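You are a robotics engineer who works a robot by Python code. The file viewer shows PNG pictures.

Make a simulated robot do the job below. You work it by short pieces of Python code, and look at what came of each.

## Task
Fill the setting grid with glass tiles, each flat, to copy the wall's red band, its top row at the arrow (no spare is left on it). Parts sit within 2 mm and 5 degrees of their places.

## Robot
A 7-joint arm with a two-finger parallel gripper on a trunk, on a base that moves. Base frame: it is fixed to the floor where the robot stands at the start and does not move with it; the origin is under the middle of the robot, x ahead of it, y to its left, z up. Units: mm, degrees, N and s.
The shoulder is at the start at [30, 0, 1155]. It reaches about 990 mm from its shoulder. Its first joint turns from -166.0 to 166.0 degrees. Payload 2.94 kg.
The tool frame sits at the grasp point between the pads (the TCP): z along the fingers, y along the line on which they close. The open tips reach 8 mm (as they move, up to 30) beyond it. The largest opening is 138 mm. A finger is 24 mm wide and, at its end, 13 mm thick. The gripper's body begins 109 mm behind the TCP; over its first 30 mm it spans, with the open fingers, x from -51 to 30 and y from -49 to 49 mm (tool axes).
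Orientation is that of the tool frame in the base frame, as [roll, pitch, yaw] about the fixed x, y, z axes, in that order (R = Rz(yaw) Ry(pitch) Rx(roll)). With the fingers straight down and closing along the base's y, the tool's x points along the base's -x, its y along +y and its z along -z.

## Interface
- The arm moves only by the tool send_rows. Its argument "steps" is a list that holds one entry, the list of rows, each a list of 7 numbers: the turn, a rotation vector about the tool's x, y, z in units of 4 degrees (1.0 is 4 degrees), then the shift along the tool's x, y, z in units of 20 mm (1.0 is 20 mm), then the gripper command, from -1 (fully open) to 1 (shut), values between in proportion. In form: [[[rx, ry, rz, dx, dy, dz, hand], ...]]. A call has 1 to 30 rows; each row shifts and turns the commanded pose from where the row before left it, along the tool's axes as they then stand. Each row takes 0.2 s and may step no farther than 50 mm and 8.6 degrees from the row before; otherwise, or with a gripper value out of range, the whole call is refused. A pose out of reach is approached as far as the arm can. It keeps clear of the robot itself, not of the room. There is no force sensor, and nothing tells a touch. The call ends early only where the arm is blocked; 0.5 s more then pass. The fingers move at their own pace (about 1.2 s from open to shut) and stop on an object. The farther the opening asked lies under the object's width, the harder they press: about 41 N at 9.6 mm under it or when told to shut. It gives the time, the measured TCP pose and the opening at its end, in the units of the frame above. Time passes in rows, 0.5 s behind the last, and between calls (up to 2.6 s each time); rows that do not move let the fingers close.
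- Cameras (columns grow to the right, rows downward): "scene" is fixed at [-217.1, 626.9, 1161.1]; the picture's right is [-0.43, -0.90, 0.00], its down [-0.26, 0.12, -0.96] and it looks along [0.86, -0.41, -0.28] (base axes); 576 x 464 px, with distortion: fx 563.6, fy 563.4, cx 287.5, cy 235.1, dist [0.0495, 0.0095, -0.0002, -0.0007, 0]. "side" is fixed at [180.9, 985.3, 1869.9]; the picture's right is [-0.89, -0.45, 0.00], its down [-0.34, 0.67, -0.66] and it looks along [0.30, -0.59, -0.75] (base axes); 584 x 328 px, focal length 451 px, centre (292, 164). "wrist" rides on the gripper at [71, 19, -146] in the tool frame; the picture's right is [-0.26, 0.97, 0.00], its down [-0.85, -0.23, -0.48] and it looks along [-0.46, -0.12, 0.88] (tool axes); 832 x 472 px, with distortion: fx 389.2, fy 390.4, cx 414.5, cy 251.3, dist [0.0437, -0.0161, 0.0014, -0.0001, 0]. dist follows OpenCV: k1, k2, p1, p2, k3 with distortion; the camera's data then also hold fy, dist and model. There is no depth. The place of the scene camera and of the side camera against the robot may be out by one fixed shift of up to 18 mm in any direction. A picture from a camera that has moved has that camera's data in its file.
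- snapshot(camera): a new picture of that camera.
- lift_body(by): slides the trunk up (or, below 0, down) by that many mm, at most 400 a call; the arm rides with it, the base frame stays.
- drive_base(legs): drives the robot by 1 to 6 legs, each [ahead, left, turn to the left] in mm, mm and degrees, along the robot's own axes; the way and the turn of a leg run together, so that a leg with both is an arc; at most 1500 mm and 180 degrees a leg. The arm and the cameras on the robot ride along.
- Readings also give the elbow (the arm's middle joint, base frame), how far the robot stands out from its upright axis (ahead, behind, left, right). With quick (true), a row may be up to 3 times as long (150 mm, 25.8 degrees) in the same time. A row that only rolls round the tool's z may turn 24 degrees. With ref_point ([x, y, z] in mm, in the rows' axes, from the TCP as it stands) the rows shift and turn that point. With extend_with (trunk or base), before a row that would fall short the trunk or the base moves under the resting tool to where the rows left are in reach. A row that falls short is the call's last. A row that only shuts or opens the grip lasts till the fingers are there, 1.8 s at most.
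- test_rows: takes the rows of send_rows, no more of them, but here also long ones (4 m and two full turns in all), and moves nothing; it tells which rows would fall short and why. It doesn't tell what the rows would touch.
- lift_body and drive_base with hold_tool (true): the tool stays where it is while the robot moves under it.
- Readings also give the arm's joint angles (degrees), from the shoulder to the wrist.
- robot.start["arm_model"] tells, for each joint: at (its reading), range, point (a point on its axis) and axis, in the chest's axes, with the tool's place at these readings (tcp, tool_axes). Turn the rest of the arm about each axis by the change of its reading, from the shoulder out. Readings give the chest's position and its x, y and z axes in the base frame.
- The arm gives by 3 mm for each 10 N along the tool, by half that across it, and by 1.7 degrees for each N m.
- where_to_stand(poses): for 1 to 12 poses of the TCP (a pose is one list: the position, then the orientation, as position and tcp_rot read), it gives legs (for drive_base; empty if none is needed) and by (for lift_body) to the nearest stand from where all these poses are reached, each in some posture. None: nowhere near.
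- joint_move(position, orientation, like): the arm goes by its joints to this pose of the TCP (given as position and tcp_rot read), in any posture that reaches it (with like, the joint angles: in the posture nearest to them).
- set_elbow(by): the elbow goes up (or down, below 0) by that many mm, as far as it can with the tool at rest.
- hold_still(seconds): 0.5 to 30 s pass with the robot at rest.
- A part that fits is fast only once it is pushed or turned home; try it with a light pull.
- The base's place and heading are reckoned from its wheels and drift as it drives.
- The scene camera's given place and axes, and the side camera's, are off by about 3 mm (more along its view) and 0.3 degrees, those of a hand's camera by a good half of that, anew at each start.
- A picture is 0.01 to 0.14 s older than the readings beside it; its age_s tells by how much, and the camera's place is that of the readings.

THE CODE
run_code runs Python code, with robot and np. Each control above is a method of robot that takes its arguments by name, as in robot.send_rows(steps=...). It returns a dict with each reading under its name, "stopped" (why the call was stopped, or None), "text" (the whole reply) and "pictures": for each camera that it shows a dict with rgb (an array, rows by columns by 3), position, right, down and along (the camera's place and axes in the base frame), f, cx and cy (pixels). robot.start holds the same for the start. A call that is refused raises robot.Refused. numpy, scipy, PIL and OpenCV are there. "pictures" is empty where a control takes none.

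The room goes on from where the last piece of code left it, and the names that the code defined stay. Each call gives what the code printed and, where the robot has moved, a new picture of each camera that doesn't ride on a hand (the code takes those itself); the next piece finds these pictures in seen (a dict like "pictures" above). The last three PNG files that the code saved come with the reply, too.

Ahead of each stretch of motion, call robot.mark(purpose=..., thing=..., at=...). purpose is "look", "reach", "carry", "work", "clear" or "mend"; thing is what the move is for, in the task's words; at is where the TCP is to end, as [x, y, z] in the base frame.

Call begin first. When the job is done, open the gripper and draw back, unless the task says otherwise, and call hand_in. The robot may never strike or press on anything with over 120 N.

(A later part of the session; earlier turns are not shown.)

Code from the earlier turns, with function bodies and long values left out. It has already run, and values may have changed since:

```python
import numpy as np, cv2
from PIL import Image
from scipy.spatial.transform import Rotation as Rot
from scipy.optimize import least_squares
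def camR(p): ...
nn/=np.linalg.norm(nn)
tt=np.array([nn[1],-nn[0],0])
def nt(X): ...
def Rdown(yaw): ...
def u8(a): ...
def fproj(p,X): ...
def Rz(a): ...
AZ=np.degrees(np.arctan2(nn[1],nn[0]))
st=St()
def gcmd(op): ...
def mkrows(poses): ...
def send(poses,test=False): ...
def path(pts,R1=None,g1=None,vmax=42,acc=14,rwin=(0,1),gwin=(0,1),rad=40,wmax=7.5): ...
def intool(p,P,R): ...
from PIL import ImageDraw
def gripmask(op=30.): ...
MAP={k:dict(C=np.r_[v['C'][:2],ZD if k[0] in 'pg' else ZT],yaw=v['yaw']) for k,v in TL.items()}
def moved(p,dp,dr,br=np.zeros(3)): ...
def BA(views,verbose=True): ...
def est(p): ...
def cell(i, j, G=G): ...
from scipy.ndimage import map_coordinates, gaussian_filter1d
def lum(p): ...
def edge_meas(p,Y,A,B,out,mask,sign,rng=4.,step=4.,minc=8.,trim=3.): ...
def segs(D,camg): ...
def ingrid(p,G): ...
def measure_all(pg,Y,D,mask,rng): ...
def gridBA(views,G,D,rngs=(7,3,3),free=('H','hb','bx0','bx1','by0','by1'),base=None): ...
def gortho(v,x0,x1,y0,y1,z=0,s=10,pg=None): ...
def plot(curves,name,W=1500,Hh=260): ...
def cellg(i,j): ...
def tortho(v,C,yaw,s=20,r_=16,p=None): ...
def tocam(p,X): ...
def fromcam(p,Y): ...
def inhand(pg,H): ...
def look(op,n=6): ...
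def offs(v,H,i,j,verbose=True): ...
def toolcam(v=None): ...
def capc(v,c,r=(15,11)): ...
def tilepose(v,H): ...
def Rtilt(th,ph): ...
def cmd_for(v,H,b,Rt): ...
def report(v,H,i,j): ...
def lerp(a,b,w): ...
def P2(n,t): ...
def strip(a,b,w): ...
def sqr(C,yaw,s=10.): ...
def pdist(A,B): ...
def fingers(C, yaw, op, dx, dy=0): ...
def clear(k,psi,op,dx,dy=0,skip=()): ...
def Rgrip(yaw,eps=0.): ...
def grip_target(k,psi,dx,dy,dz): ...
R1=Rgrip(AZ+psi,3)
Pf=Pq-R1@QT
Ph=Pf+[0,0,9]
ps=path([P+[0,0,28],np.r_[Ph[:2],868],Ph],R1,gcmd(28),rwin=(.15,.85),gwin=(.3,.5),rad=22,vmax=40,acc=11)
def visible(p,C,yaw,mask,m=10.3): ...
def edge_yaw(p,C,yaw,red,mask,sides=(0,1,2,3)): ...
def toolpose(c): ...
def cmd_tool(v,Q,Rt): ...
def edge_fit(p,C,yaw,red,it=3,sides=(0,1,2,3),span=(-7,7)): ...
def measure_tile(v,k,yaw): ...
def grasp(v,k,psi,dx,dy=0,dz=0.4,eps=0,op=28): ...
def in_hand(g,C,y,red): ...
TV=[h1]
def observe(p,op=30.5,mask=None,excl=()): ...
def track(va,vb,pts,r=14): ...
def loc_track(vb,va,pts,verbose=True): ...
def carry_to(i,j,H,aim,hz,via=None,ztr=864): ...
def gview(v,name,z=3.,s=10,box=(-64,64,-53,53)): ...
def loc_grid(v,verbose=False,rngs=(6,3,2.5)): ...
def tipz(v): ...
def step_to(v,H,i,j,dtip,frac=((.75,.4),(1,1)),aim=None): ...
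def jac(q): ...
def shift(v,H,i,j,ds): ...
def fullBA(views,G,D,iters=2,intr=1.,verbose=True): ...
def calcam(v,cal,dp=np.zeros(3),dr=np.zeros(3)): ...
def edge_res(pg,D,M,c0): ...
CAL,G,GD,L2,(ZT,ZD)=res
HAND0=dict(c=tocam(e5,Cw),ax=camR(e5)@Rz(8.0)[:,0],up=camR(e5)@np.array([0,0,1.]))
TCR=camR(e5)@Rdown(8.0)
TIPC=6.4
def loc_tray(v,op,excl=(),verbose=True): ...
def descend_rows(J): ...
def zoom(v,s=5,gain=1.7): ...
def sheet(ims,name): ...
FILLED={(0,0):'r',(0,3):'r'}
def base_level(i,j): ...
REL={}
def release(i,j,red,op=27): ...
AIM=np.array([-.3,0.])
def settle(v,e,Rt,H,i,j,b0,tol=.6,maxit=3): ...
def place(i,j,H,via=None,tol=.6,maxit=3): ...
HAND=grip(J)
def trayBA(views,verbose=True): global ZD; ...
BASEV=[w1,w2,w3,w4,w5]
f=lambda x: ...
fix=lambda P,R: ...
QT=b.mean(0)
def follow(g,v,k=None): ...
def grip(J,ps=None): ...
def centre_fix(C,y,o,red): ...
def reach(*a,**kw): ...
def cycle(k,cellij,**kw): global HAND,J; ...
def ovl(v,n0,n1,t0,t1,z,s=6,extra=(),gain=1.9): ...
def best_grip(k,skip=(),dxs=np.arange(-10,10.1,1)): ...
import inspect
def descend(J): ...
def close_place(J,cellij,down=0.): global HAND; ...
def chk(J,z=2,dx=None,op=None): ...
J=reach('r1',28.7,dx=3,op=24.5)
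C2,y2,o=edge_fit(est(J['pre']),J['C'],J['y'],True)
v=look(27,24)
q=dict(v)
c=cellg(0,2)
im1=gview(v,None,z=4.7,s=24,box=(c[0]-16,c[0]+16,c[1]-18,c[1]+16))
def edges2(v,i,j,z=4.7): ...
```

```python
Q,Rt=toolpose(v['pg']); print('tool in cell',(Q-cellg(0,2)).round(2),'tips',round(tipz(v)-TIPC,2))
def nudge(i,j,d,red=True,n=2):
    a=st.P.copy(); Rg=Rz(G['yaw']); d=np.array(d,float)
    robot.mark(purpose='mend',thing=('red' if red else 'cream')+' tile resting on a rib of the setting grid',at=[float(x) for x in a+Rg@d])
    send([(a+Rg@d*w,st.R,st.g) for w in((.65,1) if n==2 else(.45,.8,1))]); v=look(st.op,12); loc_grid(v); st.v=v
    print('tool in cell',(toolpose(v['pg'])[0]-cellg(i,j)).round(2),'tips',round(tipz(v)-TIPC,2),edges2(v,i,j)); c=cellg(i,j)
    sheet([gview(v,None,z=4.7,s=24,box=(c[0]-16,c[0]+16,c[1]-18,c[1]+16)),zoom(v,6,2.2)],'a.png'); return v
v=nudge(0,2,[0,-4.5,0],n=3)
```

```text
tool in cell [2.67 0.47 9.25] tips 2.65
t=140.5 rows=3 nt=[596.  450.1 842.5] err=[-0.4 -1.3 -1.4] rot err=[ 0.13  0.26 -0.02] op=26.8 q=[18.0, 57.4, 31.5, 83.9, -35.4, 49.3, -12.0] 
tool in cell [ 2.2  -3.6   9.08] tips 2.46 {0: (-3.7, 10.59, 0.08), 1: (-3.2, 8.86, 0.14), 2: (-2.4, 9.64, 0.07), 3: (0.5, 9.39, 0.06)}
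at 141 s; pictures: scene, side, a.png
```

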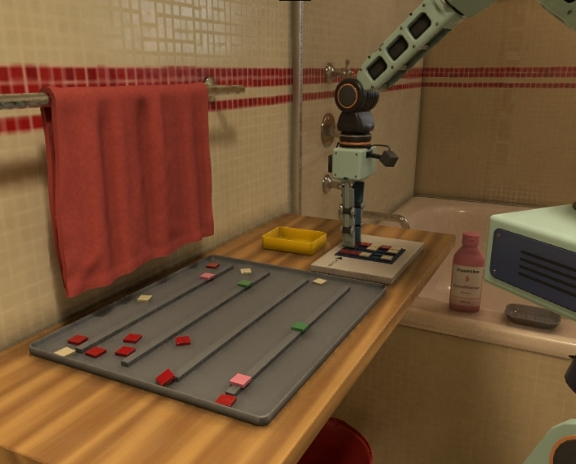

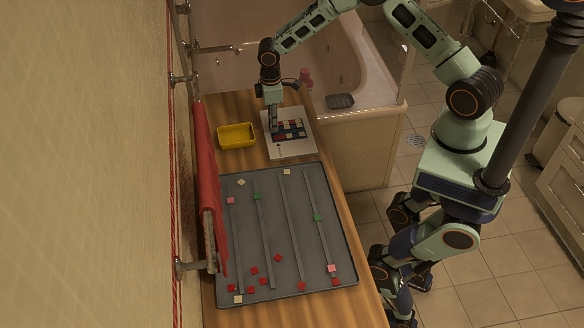

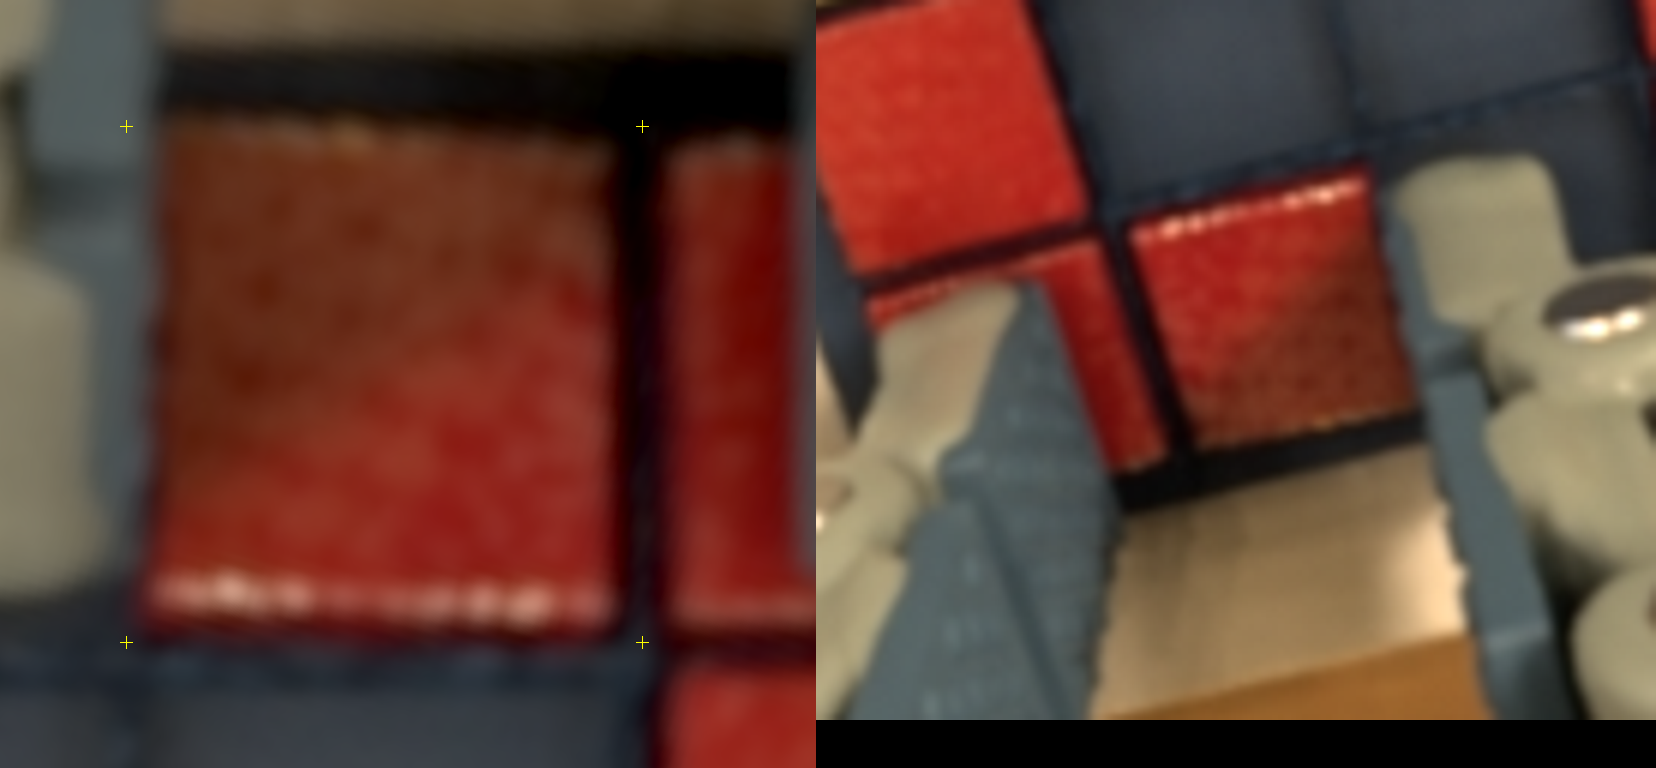

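```python
v=nudge(0,2,[0,-1.3,0])
```

```text
t=141.0 rows=2 nt=[596.8 449.8 843.2] err=[-0.8  0.5 -0.7] rot err=[-0.09  0.22  0.18] op=26.8 q=[18.0, 57.5, 31.5, 83.7, -35.4, 49.4, -12.2] 
tool in cell [ 2.6  -4.63  9.04] tips 2.43 {0: (0.2, 10.13, 0.11), 1: (1.7, 8.77, 0.58), 2: (0.6, 9.89, 0.02), 3: (0.5, 10.1, 0.04)}
at 141 s; pictures: scene, side, a.png
```

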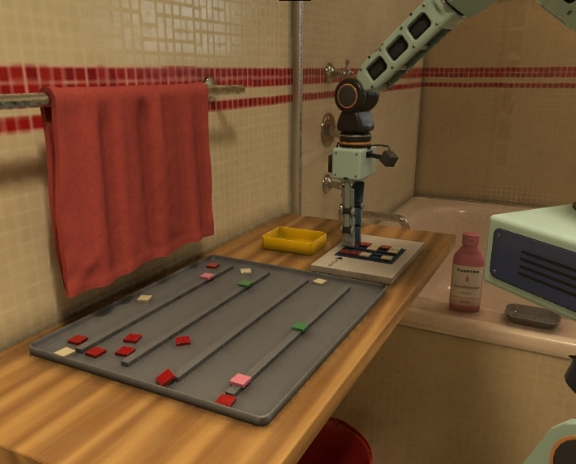

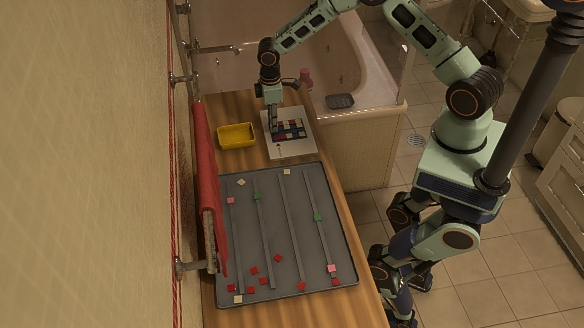

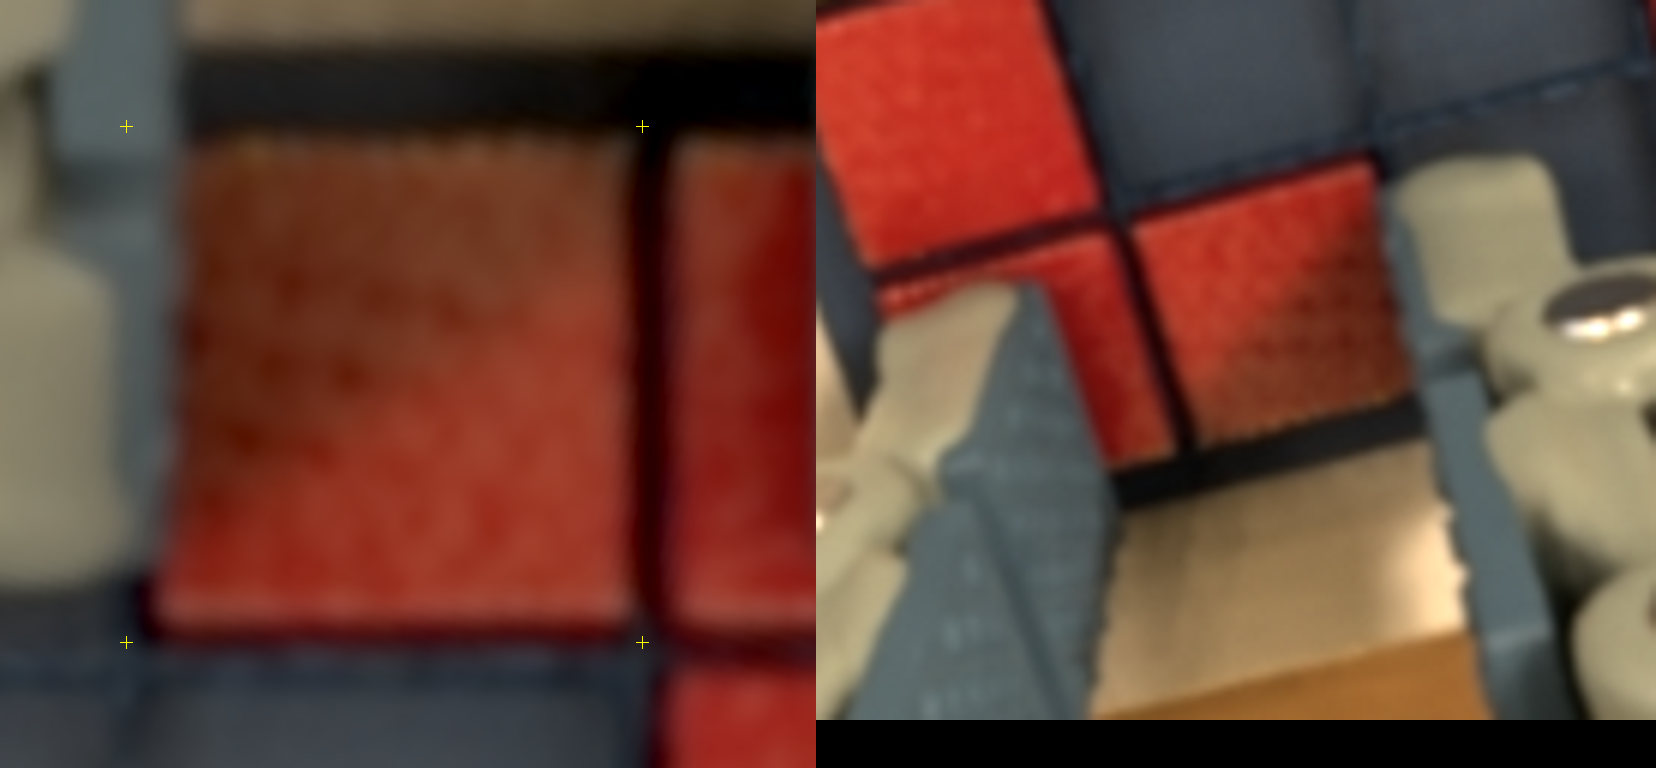

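```python
def settle(v,e,Rt,H,i,j,b0,tol=.6,maxit=3):
    for it in range(maxit+1):
        d=AIM-e[:2]; hgt=tipz(v)-TIPC-b0; ya=np.degrees(np.arctan2(Rt[1,0],Rt[0,0])); st.v=v; st.e=e
        if np.abs(d*[1,1.4]).max()<=tol-.1*abs(ya) and hgt<1.0 and abs(ya)<1: break
        assert it<maxit,'not centred'
        dz=0.35-hgt if hgt>.5 else (0. if hgt>0 else .4-hgt)
        d=d*(.8 if hgt<2 else np.where(np.abs(d)>1.2,.8,1.))
        fr=((.5,.3),(.85,.62),(1,.88),(1,1)) if hgt>2 else ((.33,.33),(.67,.67),(1,1))
        if abs(ya)>.6:
            a=(st.P.copy(),st.R.copy()); P1=a[0]+Rz(G['yaw'])@np.r_[d,dz]; R1=Rz(-ya*.8)@a[1]; off=QT+TCR.T@(H['c']-HAND0['c']); P1=P1+a[1]@off-R1@off; ps=[]
            for wl,wz in fr:
                P,R=lerp(a,(P1,R1),wl); P[2]=a[0][2]+dz*wz; ps.append((P,R,st.g))
            send(ps); v=look(19.5,8); e,Rt=report(v,H,i,j); print('    tips',round(tipz(v)-TIPC-b0,2))
        else:
            v,e=shift(v,H,i,j,[np.r_[d*wl,dz*wz] for wl,wz in fr]); Rt=tilepose(v,H)[1]
    v2,im=release(i,j,H['red']); FILLED[(i,j)]='r' if H['red'] else 'c'; st.v=v2; REL[(i,j)]=(v,v2); print('  edges',edges2(v2,i,j)); return im
AIM=np.array([-.3,-.08])
print([ (dx,)+clear('r2',95.6,27,dx) for dx in (-5,-4,-3,-2)])
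J=reach('r2',95.3,dx=-3.5,op=27); chk(J)
```

```text
[(-5, 5.6, 'rimL', 592.6), (-4, 4.6, 'rimL', 592.5), (-3, 3.6, 'rimL', 592.4), (-2, 2.6, 'rimL', 592.3)]
r2 clearance (4.3, 'rimL', 592.3)
t=146.1 rows=23 nt=[ 541.1 -132.2  834. ] err=[ 1.6 -0.5  0.4] rot err=[ 0.14 -0.   -0.08] op=26.8 q=[-33.7, 55.9, 47.5, 107.0, -58.7, 45.7, -19.3] 
  tray fit: d [-0.58 -0.12  0.05  0.    0.    0.  ] cam-cmd [ 2.68  0.34 -0.03] 
  r2: moved [ 0.52 -0.98] size 19.79 x 19.14 yaw map 5.63 now 6.03 [6.0, 5.9, 7.3, 6.0]
  tool now [-5.57 -1.4   8.49]
ZD 804.83 slope [-0.22  0.35] cost 32.3 39
  r2: moved [ 0.48 -0.91] size 19.80 x 19.15 yaw map 5.63 now 6.03 [6.0, 5.9, 7.3, 6.0]
  tool after map update [-5.61 -1.39  8.58]
at 146 s; pictures: scene, side, a.png, b.png
```

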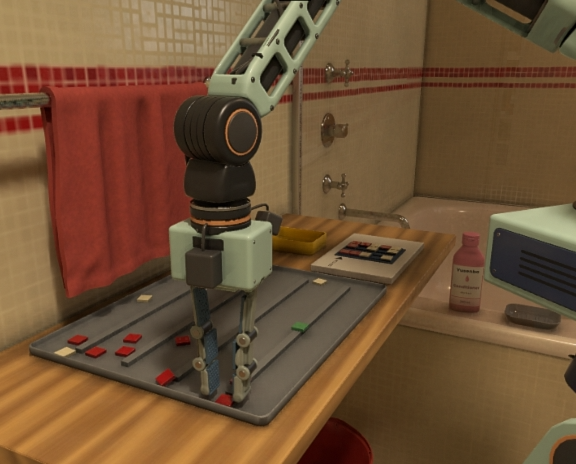

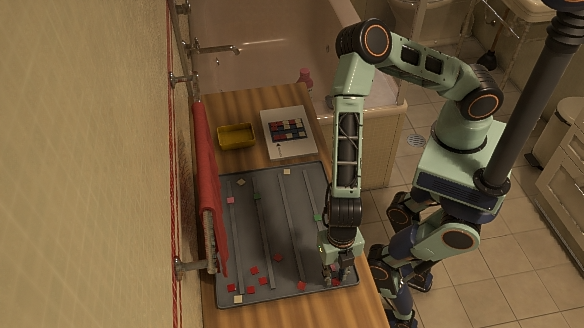

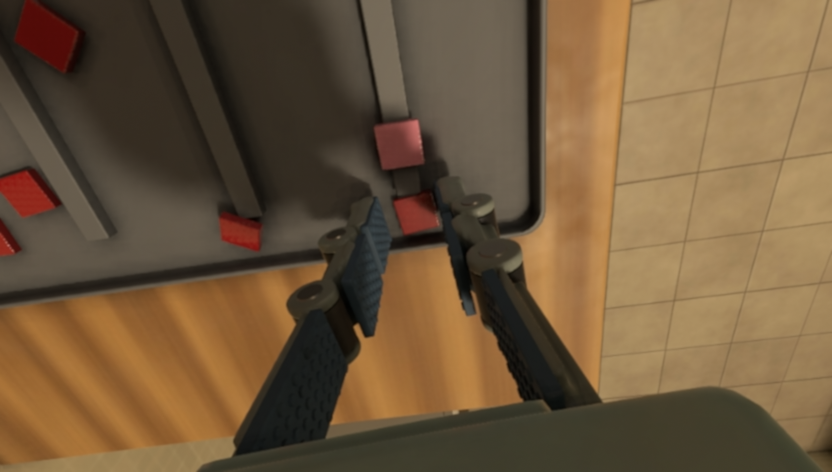

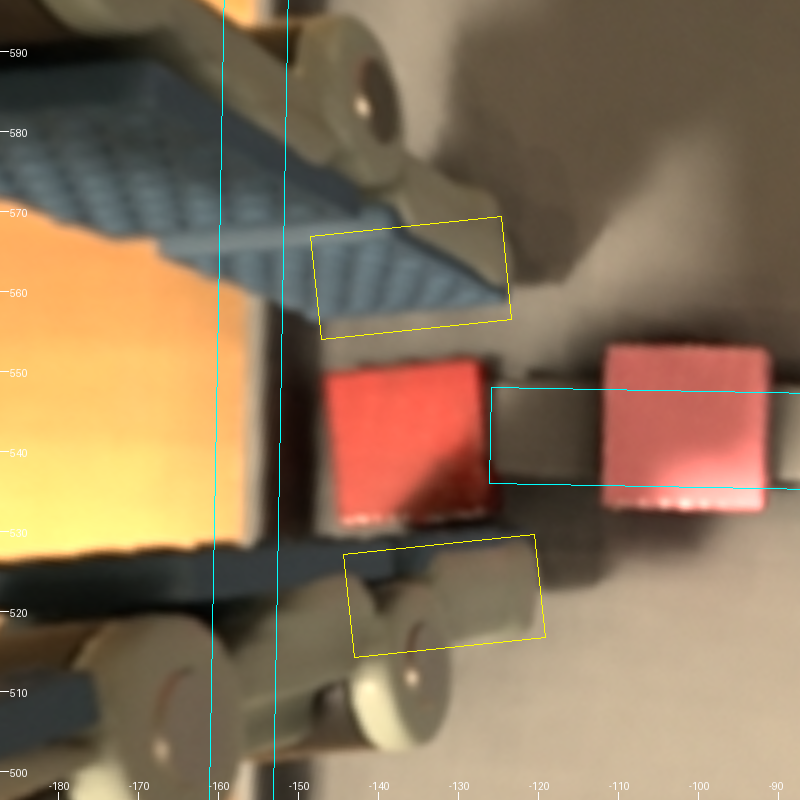

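```python
VR3=[J['v']]
d=descend(J); zoom(J['pre'],5,2.2).save('a.png'); VR3.append(J['pre'])
C2,y2,o=edge_fit(est(J['pre']),J['C'],J['y'],True); print((Rz(y2).T@(C2-J['C'])).round(2),{i:round(a[2],2) for i,a in o.items()}, 'cmd z',st.P[2].round(2))
```

```text
t=147.2 rows=3 nt=[ 540. -134.  823.] err=[ 2.1 -0.3 -1.5] rot err=[ 0.07 -0.07 -0.05] op=26.8 q=[-34.5, 56.8, 46.6, 107.0, -59.8, 44.7, -19.1] 
  descent error [0. 0. 0.] 0 marks
  tool at tile [-3.2  -0.24 -0.4 ] wanted -3.5 0 -0.55
[ 0.49 -0.4   0.  ] {0: 9.93, 1: 9.49, 2: 9.93, 3: 9.49} cmd z 824.51
at 147 s; pictures: scene, side, a.png
```

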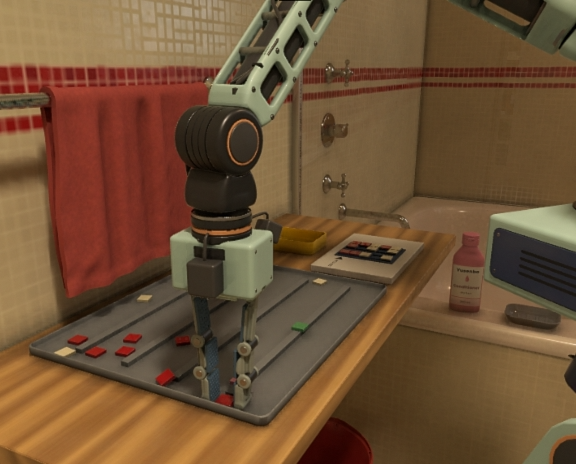

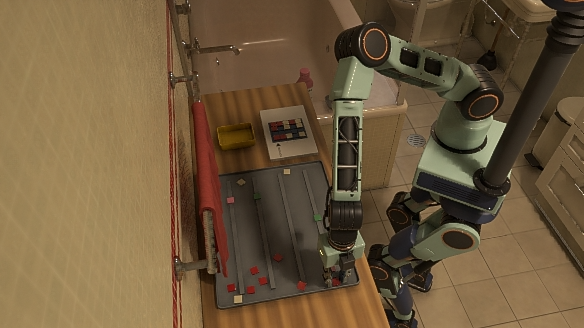

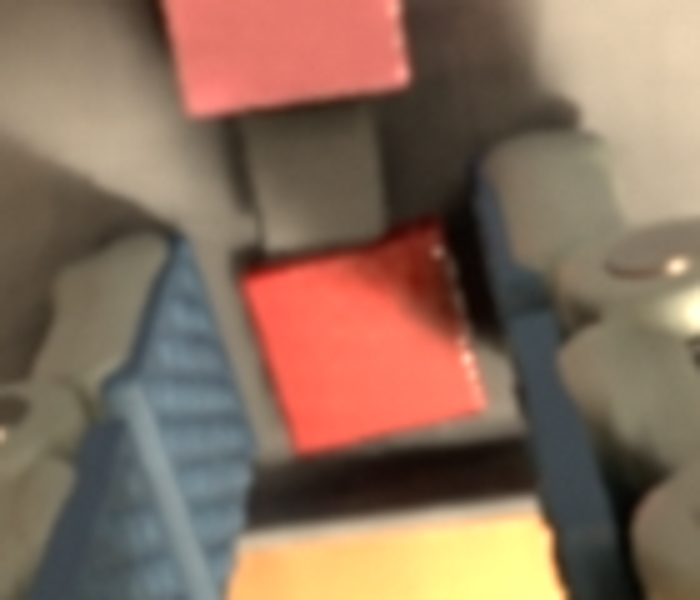

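```python
for vv in (J['v'],J['pre']):
    p=est(vv); print('cam',nt(p['position']))
    for k in ('r5','r6','r2'):
        uv=fproj(p,MAP[k]['C'][None])[0]
        if 15<uv[0]<815 and 15<uv[1]<455:
            C2,y2,o=edge_fit(p,MAP[k]['C'],MAP[k]['yaw'],True); print(k,uv.round(0),'dn,dt',((C2-MAP[k]['C'])@nn).round(2),((C2-MAP[k]['C'])@tt).round(2),{i:round(a[2],2) for i,a in o.items()})
    C2,y2,o=edge_fit(p,MAP['p1']['C'],MAP['p1']['yaw'],True); print('p1',((C2-MAP['p1']['C'])@nn).round(2),((C2-MAP['p1']['C'])@tt).round(2),{i:round(a[2],2) for i,a in o.items()})
```

```text
cam [529.2 -61.2 979.7]
r5 [46. 34.] dn,dt 0.43 -0.42 {0: 9.48, 1: 9.6, 2: 9.48, 3: 9.6}
r6 [ 24. 194.] dn,dt -1.88 -0.03 {0: 11.59, 1: 9.68, 2: 11.63, 3: 9.68}
r2 [418. 213.] dn,dt 0.9 -0.14 {0: 9.58, 1: 9.9, 2: 9.58, 3: 9.9}
p1 1.29 -0.01 {0: 9.82, 1: 9.94, 2: 9.83, 3: 9.94}
cam [528.5 -63.  970.5]
r5 [19. 23.] dn,dt 0.09 -1.82 {0: 8.3, 1: 9.52, 2: 8.29, 3: 9.54}
r2 [414. 216.] dn,dt 1.2 -1.1 {0: 9.49, 1: 9.94, 2: 9.49, 3: 9.93}
p1 1.37 -0.88 {0: 9.8, 1: 9.94, 2: 9.8, 3: 9.94}
at 147 s; pictures: none, as the robot has not moved
```

```python
close_place(J,(3,2),down=.15)
```

```text
t=148.1 rows=3 nt=[ 539.7 -134.2  823.5] err=[ 1.8 -0.3 -0.9] rot err=[ 0.07 -0.07 -0.05] op=19.6 q=[-34.5, 56.7, 46.6, 107.0, -59.8, 44.8, -19.1] 
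  descent error [0. 0. 0.] 0 marks
  in hand: pre-grip [3.25 0.27 0.57] now [3.67 0.   0.57] edges {0: (-0.1, 9.77), 2: (3.7, 9.82), 3: (-0.3, 9.44)}
t=153.4 rows=24 nt=[525.5 445.2 845.8] err=[-0.1 -1.1 -1.8] rot err=[-0.05 -0.16 -0.12] op=19.6 q=[24.3, 49.8, 30.2, 99.4, -36.6, 40.6, -11.8] 
  bottom centre off [-0.32 -1.09  9.26] yaw 0.10 tilt [-0.02 -0.15]
    tips 4.18
    held edges {0: (1.7, 9.2), 2: (0.1, 11.61), 3: (-1.4, 9.47)}
Traceback (most recent call last):
  File "code93", line 1, in <module>
    close_place(J,(3,2),down=.15)
    ~~~~~~~~~~~^^^^^^^^^^^^^^^^^^
  File "code81", line 4, in close_place
    im=place(*cellij,HAND); sheet([zoom(J['g'],4),zoom(REL[cellij][0],4,2.4),im],'b.png'); gview(st.v,'c.png',s=7)
  File "code65", line 20, in place
    def place(i,j,H,via=None,tol=.6,maxit=3): return _place(i,j,H,via,tol,maxit)
                                                     ~~~~~~^^^^^^^^^^^^^^^^^^^^^
  File "code62", line 14, in place
    assert min(abs(o[0][2]-9.85),abs(o[2][2]-(10.8 if H['red'] else 9.7)))<.6,'tile moved in the fingers'
           ^^^^^^^^^^^^^^^^^^^^^^^^^^^^^^^^^^^^^^^^^^^^^^^^^^^^^^^^^^^^^^^^^^
AssertionError: tile moved in the fingers
at 153 s; pictures: scene, side
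```

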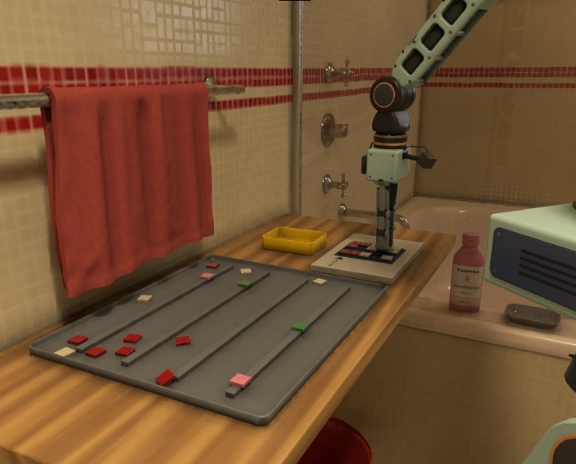

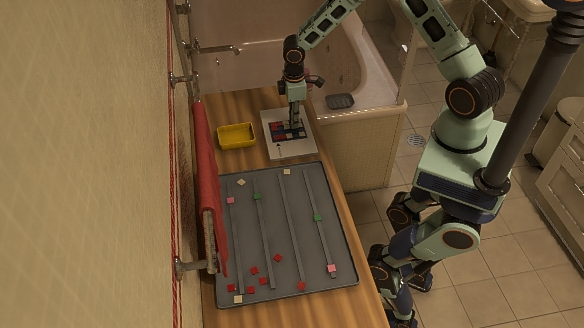

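```python
v=st.v
sheet([zoom(J['g'],6,2.2),zoom(v,6,2.2)],'a.png')
def prof(v,H):
    p=dict(v); p.update(v['pg'] if 'pg' in v else est(v)); p['rgb']=v['rgb']
    c=fromcam(p,H['c']); a=camR(p).T@H['ax']; u=camR(p).T@H['up']; b=np.cross(u,a)
    ds=np.arange(-13,13.01,.25); ss=np.arange(-6,5.1,1.)
    uv=fproj(p,(c+ss[:,None,None]*b+ds[None,:,None]*a).reshape(-1,3))
    return ds,np.stack([map_coordinates(v['rgb'][...,k].astype(float),[uv[:,1],uv[:,0]],order=3).reshape(len(ss),-1).mean(0) for k in range(3)],1)
ds,A=prof(J['g'],HAND); _,B=prof(v,HAND)
for d_,a_,b_ in zip(ds,A,B):
    if abs(d_)>=8: print(d_,a_.round(0),b_.round(0))
```

```text
-13.0 [42. 35. 28.] [8. 7. 8.]
-12.75 [41. 35. 28.] [9. 7. 7.]
-12.5 [41. 34. 27.] [11.  7.  7.]
-12.25 [40. 33. 26.] [14.  8.  7.]
-12.0 [39. 32. 25.] [21. 11.  8.]
-11.75 [38. 30. 24.] [28. 15. 11.]
-11.5 [37. 28. 23.] [36. 20. 14.]
-11.25 [36. 26. 21.] [43. 23. 16.]
-11.0 [35. 24. 19.] [48. 26. 17.]
-10.75 [34. 21. 16.] [52. 27. 17.]
-10.5 [34. 18. 13.] [54. 27. 17.]
-10.25 [36. 15. 11.] [55. 27. 17.]
-10.0 [39. 14. 10.] [55. 26. 16.]
-9.75 [44. 15. 11.] [55. 25. 16.]
-9.5 [51. 18. 13.] [54. 23. 15.]
-9.25 [57. 21. 16.] [52. 21. 13.]
-9.0 [61. 23. 17.] [50. 19. 12.]
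-8.75 [64. 24. 18.] [48. 18. 10.]
-8.5 [65. 24. 18.] [47. 17. 10.]
-8.25 [66. 24. 18.] [46. 16. 10.]
-8.0 [67. 24. 18.] [46. 16. 10.]
8.0 [116.  51.  42.] [40. 21. 11.]
8.25 [113.  51.  42.] [40. 22. 12.]
8.5 [109.  50.  41.] [41. 23. 12.]
8.75 [102.  48.  40.] [41. 24. 13.]
9.0 [94. 47. 39.] [42. 26. 15.]
9.25 [86. 46. 38.] [42. 28. 16.]
9.5 [77. 45. 37.] [42. 29. 16.]
9.75 [70. 45. 37.] [41. 29. 16.]
10.0 [63. 44. 37.] [40. 29. 16.]
10.25 [56. 43. 36.] [39. 29. 16.]
10.5 [50. 41. 34.] [39. 30. 16.]
10.75 [45. 38. 32.] [39. 30. 16.]
11.0 [40. 34. 28.] [40. 31. 17.]
11.25 [35. 29. 24.] [41. 32. 18.]
11.5 [30. 24. 20.] [42. 33. 18.]
11.75 [25. 20. 16.] [43. 34. 19.]
12.0 [20. 15. 12.] [44. 35. 19.]
12.25 [17. 12.  8.] [45. 36. 20.]
12.5 [14.  9.  6.] [47. 37. 21.]
12.75 [12.  7.  5.] [48. 38. 22.]
13.0 [11.  6.  4.] [49. 39. 22.]
at 153 s; pictures: a.png
```

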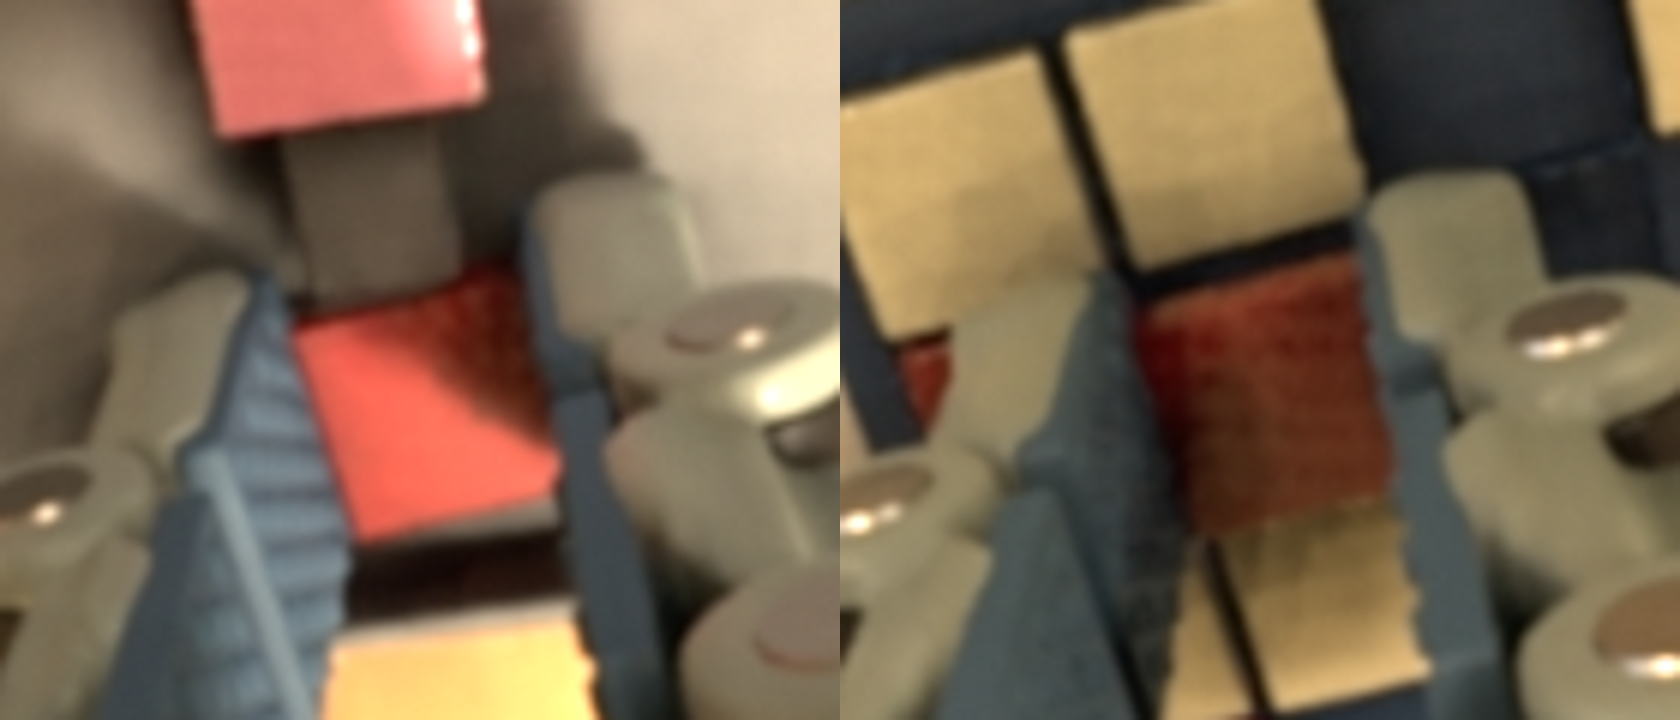

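```python
HAND['c']=HAND['c']-.45*HAND['ax']
e,Rt=report(v,HAND,3,2)
def finish(v,e,Rt,i,j):
    im=settle(v,e,Rt,HAND,i,j,base_level(i,j)); sheet([zoom(J['g'],4),zoom(REL[(i,j)][0],4,2.4),im],'b.png'); gview(st.v,'c.png',s=7)
finish(v,e,Rt,3,2)
```

```text
bottom centre off [-0.77 -1.09  9.26] yaw 0.10 tilt [-0.02 -0.15]
t=154.5 rows=4 nt=[525.1 443.7 842.8] err=[-1.1 -1.3 -0.9] rot err=[0.06 0.18 0.08] op=19.6 q=[24.2, 50.4, 30.2, 99.1, -36.4, 40.8, -11.9] 
  bottom centre off [-0.67  0.75  5.79] yaw 0.10 tilt [-0.22  0.32]
    tips over ribs 2.73 asked [ 0.47  1.01 -3.83] got [ 0.11  1.84 -3.47]
t=155.2 rows=3 nt=[525.1 443.7 842.9] err=[-1.7 -1.  -0.5] rot err=[0.06 0.18 0.08] op=19.6 q=[24.2, 50.4, 30.2, 99.1, -36.4, 40.8, -11.9] 
  bottom centre off [-0.74  0.72  5.8 ] yaw 0.10 tilt [-0.21  0.31]
    tips over ribs 2.75 asked [ 0.3  -0.66 -0.38] got [-0.07 -0.02  0.01]
t=155.9 rows=3 nt=[525.4 445.  842.4] err=[-1.3 -1.5 -0.6] rot err=[0.14 0.24 0.08] op=19.6 q=[24.2, 50.5, 30.2, 98.9, -36.4, 41.0, -12.1] 
  bottom centre off [-0.27 -0.17  5.75] yaw 0.10 tilt [-0.23  0.32]
    tips over ribs 2.69 asked [ 0.35 -0.64 -0.4 ] got [ 0.47 -0.89 -0.05]
t=156.5 rows=1 nt=[525.5 444.9 842.5] err=[-1.3 -1.4 -0.5] rot err=[0.06 0.18 0.08] op=26.9 q=[24.2, 50.5, 30.2, 98.9, -36.4, 40.9, -12.1] 
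  SET (3, 2) [-0.69 -2.04] yaw -0.11 size 20.31 23.7 tips 2.71
  edges {0: (-0.1, 9.63, 0.08), 1: (1.0, 9.96, 0.1), 2: (0.3, 10.09, 0.03), 3: (0.3, 9.43, 0.06)}
at 157 s; pictures: scene, side, b.png, c.png
```

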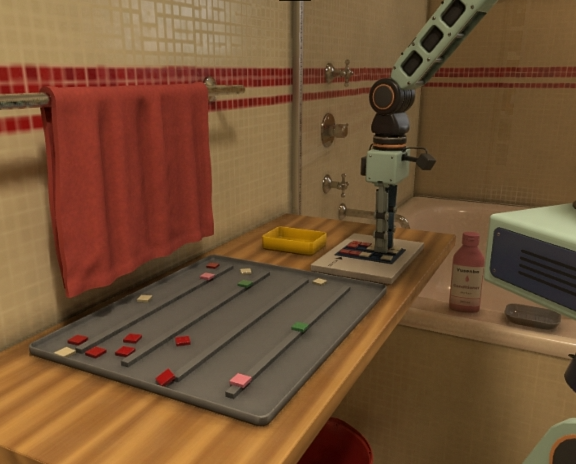

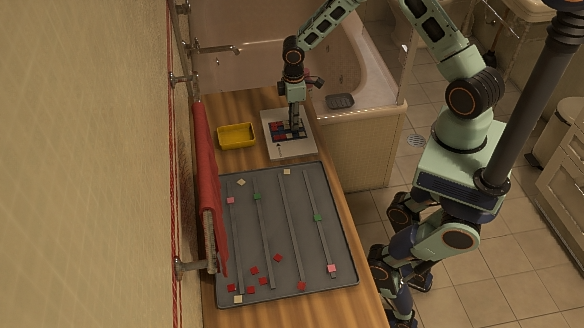

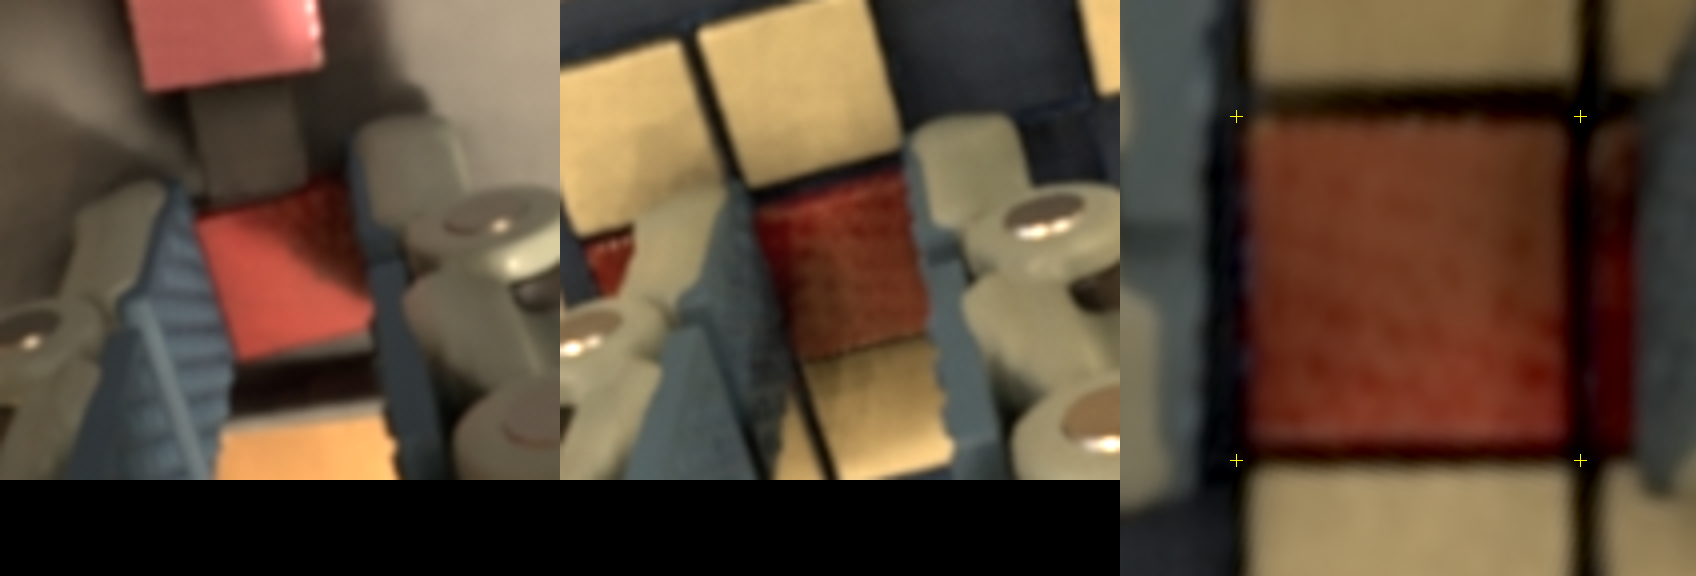

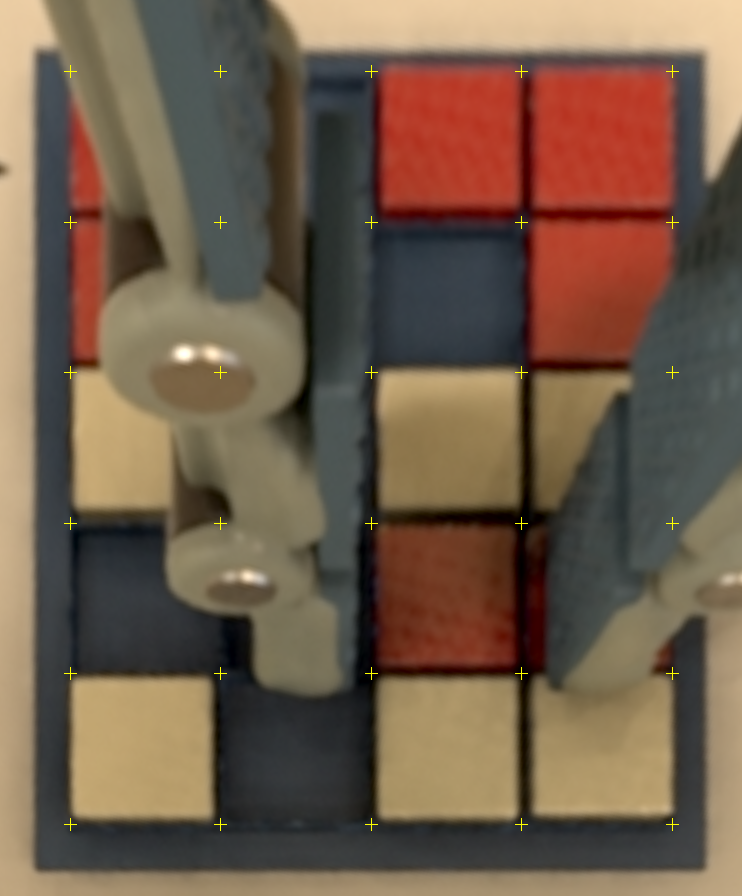

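```python
AIM=np.array([-.3,-.28])
cands=[('tv%d'%i,v_) for i,v_ in enumerate(TV)]+[('r2pre',VR3[1])]+[('b%d'%i,v_) for i,v_ in enumerate(BASEV)]
P3=np.array(MAP['r3']['C'])+[0,0,4]
ims=[];R3V=[]
for nme,v_ in cands:
    p=est(v_); uv=fproj(p,P3[None])[0]; z=tocam(p,P3)[2]
    if z>0 and 20<uv[0]<812 and 20<uv[1]<452 and not (uv[1]>385 and 200<uv[0]<790):
        print(nme,uv.round(0),'dist',np.linalg.norm(p['position']-P3).round(0),'cam',nt(p['position']))
        u0,w0=int(uv[0])-40,int(uv[1])-40
        im=Image.fromarray(u8(v_['rgb']*2.0)).crop((u0,w0,u0+80,w0+80)).resize((480,480),Image.BICUBIC); ImageDraw.Draw(im).text((5,5),nme,fill='white'); ims.append(im); R3V.append((nme,v_))
W=Image.new('RGB',(480*4,480*((len(ims)+3)//4)))
for i,im in enumerate(ims): W.paste(im,(480*(i%4),480*(i//4)))
W.save('a.png')
```

```text
tv3 [681. 211.] dist 232.0 cam [515.3 -33.3 979.4]
tv5 [501. 245.] dist 206.0 cam [ 528.6 -144.4  979.9]
tv6 [704. 283.] dist 264.0 cam [451.5 -50.8 979.5]
tv11 [239. 230.] dist 216.0 cam [529.2 -61.2 979.7]
r2pre [226. 232.] dist 208.0 cam [528.5 -63.  970.5]
b0 [495. 208.] dist 445.0 cam [ 459.7 -206.7 1204.3]
at 157 s; pictures: a.png
```

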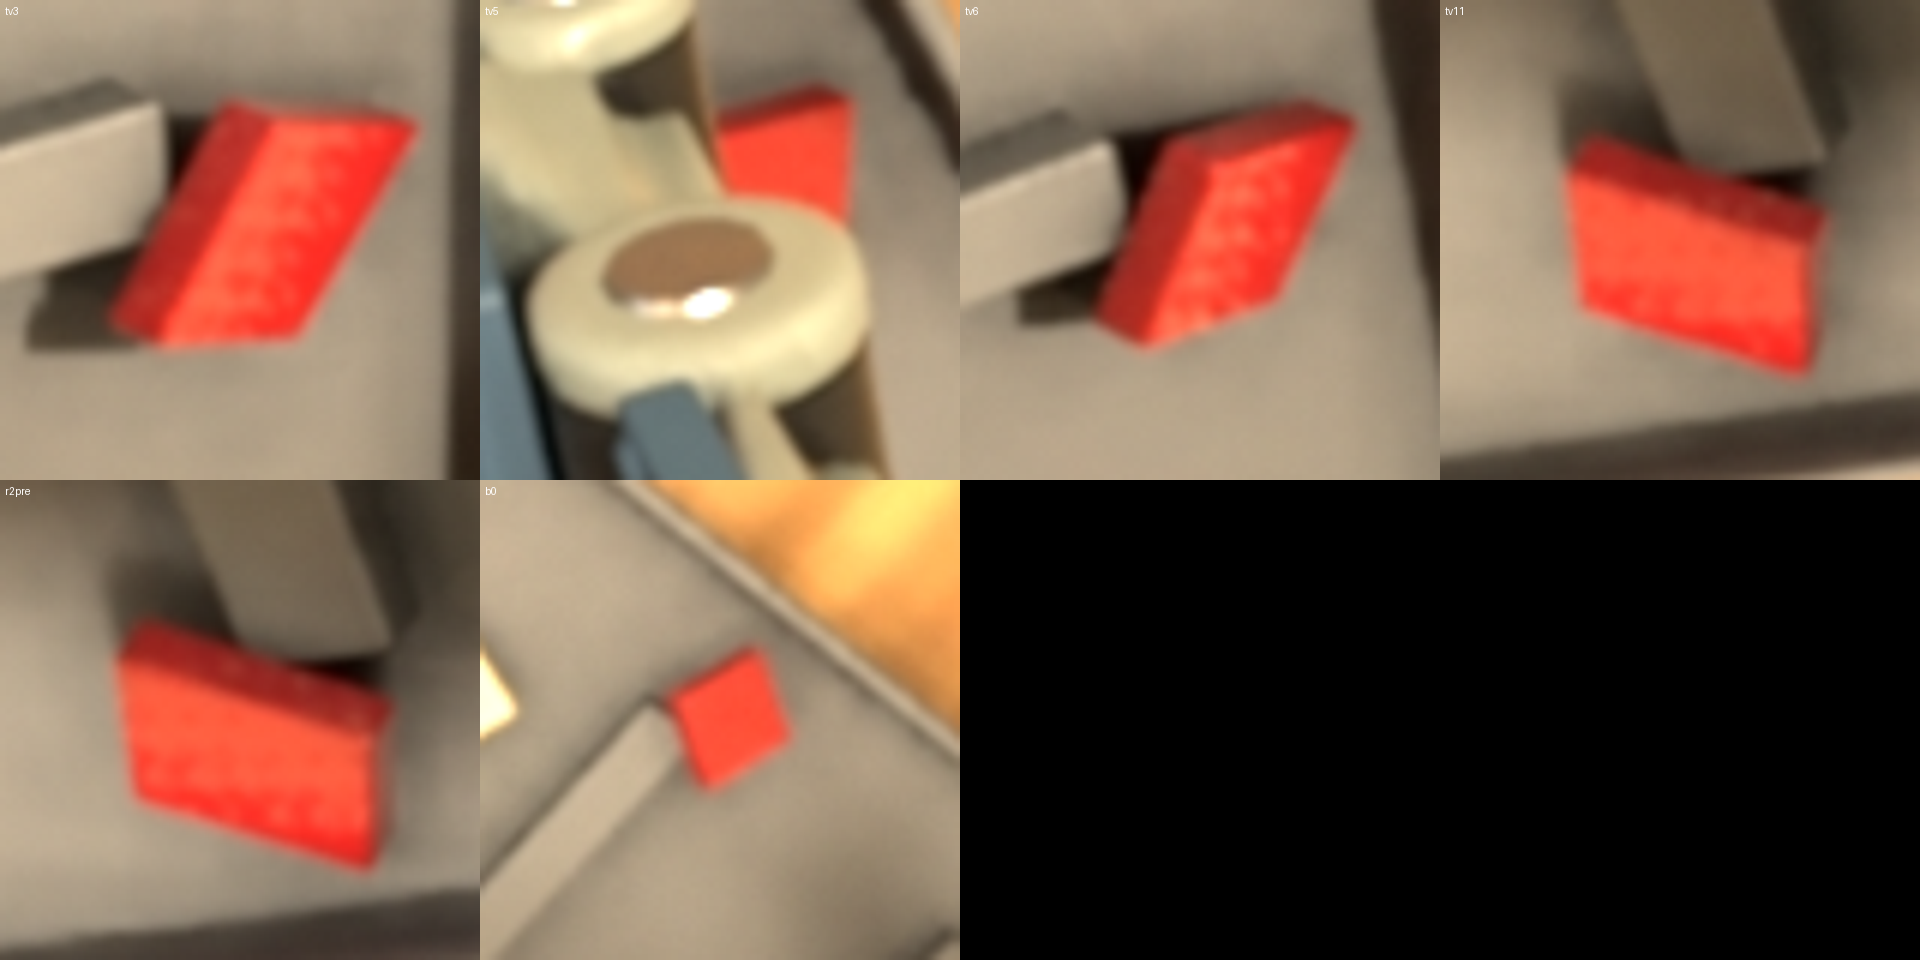

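```python
cor={'tv3':dict(HN=(272,122),LN=(418,124),LF=(298,340),HF=(160,348),hn=(227,100),hf=(108,325)),
'tv6':dict(HN=(252,165),LN=(396,125),LF=(320,298),HF=(187,350),hn=(210,140),hf=(135,320),ln=(345,98)),
'tv11':dict(HF=(125,178),HN=(368,245),LN=(370,376),LF=(142,308),hf=(150,133),hn=(388,210)),
'r2pre':dict(HF=(117,180),HN=(372,255),LN=(374,393),LF=(135,318),hf=(146,137),hn=(394,222)),
'b0':dict(LN=(279,165),LF=(312,260),HF=(228,313),HN=(190,218)),'tv5':dict(LN=(375,100),ln=(338,85))}
VV=dict(R3V)
def loc(nm,s,th):  # tile frame: x down the slope, y along the low edge, z the top's normal; origin at the top's centre
    return np.array([(-s/2 if nm[0] in 'Hh' else s/2),(s/2 if nm[1] in 'Nn' else -s/2),(0 if nm[0].isupper() else -th)])
def R3rot(x): return Rz(AZ+x[3])@Rot.from_euler('y',x[4],degrees=True).as_matrix()@Rot.from_euler('x',x[5],degrees=True).as_matrix()
def f(x):
    out=[]; R_=R3rot(x)
    for m,(nme,cs) in enumerate(cor.items()):
        p=est(VV[nme]); uv0=fproj(p,P3[None])[0]; o0=np.array([int(uv0[0])-40,int(uv0[1])-40]); dv=x[8+3*m:11+3*m]
        for nm,px in cs.items():
            out.append((fproj(p,(x[:3]+dv+R_@loc(nm,x[6],x[7]))[None])[0]-(o0+(np.array(px)+.5)/6-.5))/.5)
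        out.append(dv/np.array([.7,.7,.4]))
    return np.concatenate(out)
x0=np.r_[P3,66.5,24,0,19.7,4.7,np.zeros(18)]
r_=least_squares(f,x0,loss='soft_l1'); X3=r_.x; print(nt(X3[:3]),X3[3:8].round(2),X3[8:].reshape(-1,3).round(2),np.sqrt(np.mean(r_.fun**2)))
for nm in ['HN','HF','LN','LF','hn','hf','ln','lf']: print(nm,nt(X3[:3]+R3rot(X3)@loc(nm,X3[6],X3[7])))
```

```text
[ 629.9 -131.3  802.2] [59.55 24.84 -0.55 18.95  4.29] [[-0.17 -0.39 -0.03]
 [-0.23  0.14 -0.04]
 [ 0.36  0.07  0.  ]
 [ 0.22  0.82  0.07]
 [-0.04 -0.52  0.01]
 [-0.1   0.03 -0.01]] 0.766765992343269
HN [ 617.3 -128.7  806.1]
HF [ 633.7 -119.2  806.3]
LN [ 626.  -143.5  798.1]
LF [ 642.4 -134.   798.3]
hn [ 616.5 -127.1  802.2]
hf [ 632.8 -117.6  802.4]
ln [ 625.2 -141.9  794.2]
lf [ 641.5 -132.4  794.4]
at 157 s; pictures: none, as the robot has not moved
```

```python
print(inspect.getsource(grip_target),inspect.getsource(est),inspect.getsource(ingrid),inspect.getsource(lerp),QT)
C3=X3[:3].copy(); RT3=Rz(AZ+X3[3])@Rot.from_euler('y',X3[4],degrees=True).as_matrix()
def tilt_clear(C,Rt,op,dx,dy,dz):
    # finger boxes in the tile frame: tips about 3.4 mm under the pinch point
    pts=[]
    for sg in(1,-1):
        for x in np.linspace(-12,12,25):
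            for y in np.linspace(op/2,op/2+13,6):
                for z in np.linspace(0,16,17): pts.append([dx+x,dy+sg*y,dz-3.4+z])
    W=C+np.array(pts)@Rt.T; n_,t_,z_=W@nn,W@tt,W[:,2]
    rim=(t_-(-151.6+(n_-540)*.0184))[z_<803].min()
    inr=(n_>613)&(n_<630)&(t_>-126); rib=(z_[inr]-799.5).min()
    return round(rim,1),round(rib,1),round(z_.min()-792.8,1)
for op in (24,25,26):
    print(op,[(dx,tilt_clear(C3,RT3,op,dx,0,-.9)) for dx in(-6,-7,-8,-9)])
R1=RT3@Rdown(0); print(np.abs(R1-Rgrip(AZ+X3[3],-X3[4])).max())
Pf=C3+RT3@np.array([-8,0,-.9])-R1@QT; Ph=Pf+[0,0,11]
ps=path([np.r_[st.P[:2],866],np.r_[Ph[:2],868],Ph],R1,gcmd(25),rwin=(.12,.88),gwin=(.3,.4),rad=22,vmax=44,acc=12)
print(len(ps),nt(Pf),send(ps,test=True)['text'])
```

```text
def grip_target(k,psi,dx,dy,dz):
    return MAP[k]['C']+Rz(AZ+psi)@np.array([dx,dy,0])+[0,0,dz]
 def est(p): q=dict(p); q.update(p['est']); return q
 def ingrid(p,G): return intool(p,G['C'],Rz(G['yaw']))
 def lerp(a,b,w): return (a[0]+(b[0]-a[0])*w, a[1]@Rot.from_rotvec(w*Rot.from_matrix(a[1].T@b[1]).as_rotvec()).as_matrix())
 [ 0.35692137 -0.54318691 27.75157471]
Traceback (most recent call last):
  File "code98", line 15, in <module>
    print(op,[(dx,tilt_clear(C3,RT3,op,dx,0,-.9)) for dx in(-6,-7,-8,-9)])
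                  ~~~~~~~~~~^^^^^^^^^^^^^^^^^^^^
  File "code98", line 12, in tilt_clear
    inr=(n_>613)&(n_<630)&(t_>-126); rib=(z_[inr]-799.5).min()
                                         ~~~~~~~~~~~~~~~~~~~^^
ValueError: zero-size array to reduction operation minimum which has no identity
at 157 s; pictures: none, as the robot has not moved
```

```python
def tilt_clear(C,Rt,op,dx,dy,dz):
    pts=np.array([[dx+x,dy+sg*y,dz-3.4+z] for sg in(1,-1) for x in np.linspace(-12,12,25) for y in np.linspace(op/2,op/2+13,6) for z in np.linspace(0,16,33)])
    W=C+pts@Rt.T; n_,t_,z_=W@nn,W@tt,W[:,2]
    rim=(t_-(-151.6+(n_-540)*.0184))[z_<803].min()
    inr=(n_>613)&(n_<630)&(t_>-126); rib=(z_[inr]-799.5).min() if inr.any() else 99
    return round(rim,1),round(rib,1),round(z_.min()-792.8,1)
for op in (24,25,26):
    print(op,[(dx,tilt_clear(C3,RT3,op,dx,0,-.9)) for dx in(-6,-7,-8,-9)])
R1=RT3@Rdown(0); print(np.abs(R1-Rgrip(AZ+X3[3],-X3[4])).max())
Pf=C3+RT3@np.array([-8,0,-.9])-R1@QT; Ph=Pf+[0,0,11]
ps=path([np.r_[st.P[:2],866],np.r_[Ph[:2],868],Ph],R1,gcmd(25),rwin=(.12,.88),gwin=(.3,.4),rad=22,vmax=44,acc=12)
print(len(ps),nt(Pf),send(ps,test=True)['text'])
```

```text
24 [(-6, (0.4, 99, 3.0)), (-7, (1.4, 99, 3.4)), (-8, (2.2, 99, 3.8)), (-9, (3.2, 7.6, 4.2))]
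25 [(-6, (0.2, 99, 3.0)), (-7, (1.1, 99, 3.4)), (-8, (1.9, 99, 3.8)), (-9, (2.9, 99, 4.2))]
26 [(-6, (-0.1, 99, 3.0)), (-7, (0.9, 99, 3.4)), (-8, (1.7, 99, 3.8)), (-9, (2.7, 99, 4.2))]
0.0
18 [ 631.6 -135.4  829.8] every row is in reach
at 157 s; pictures: scene, side
```

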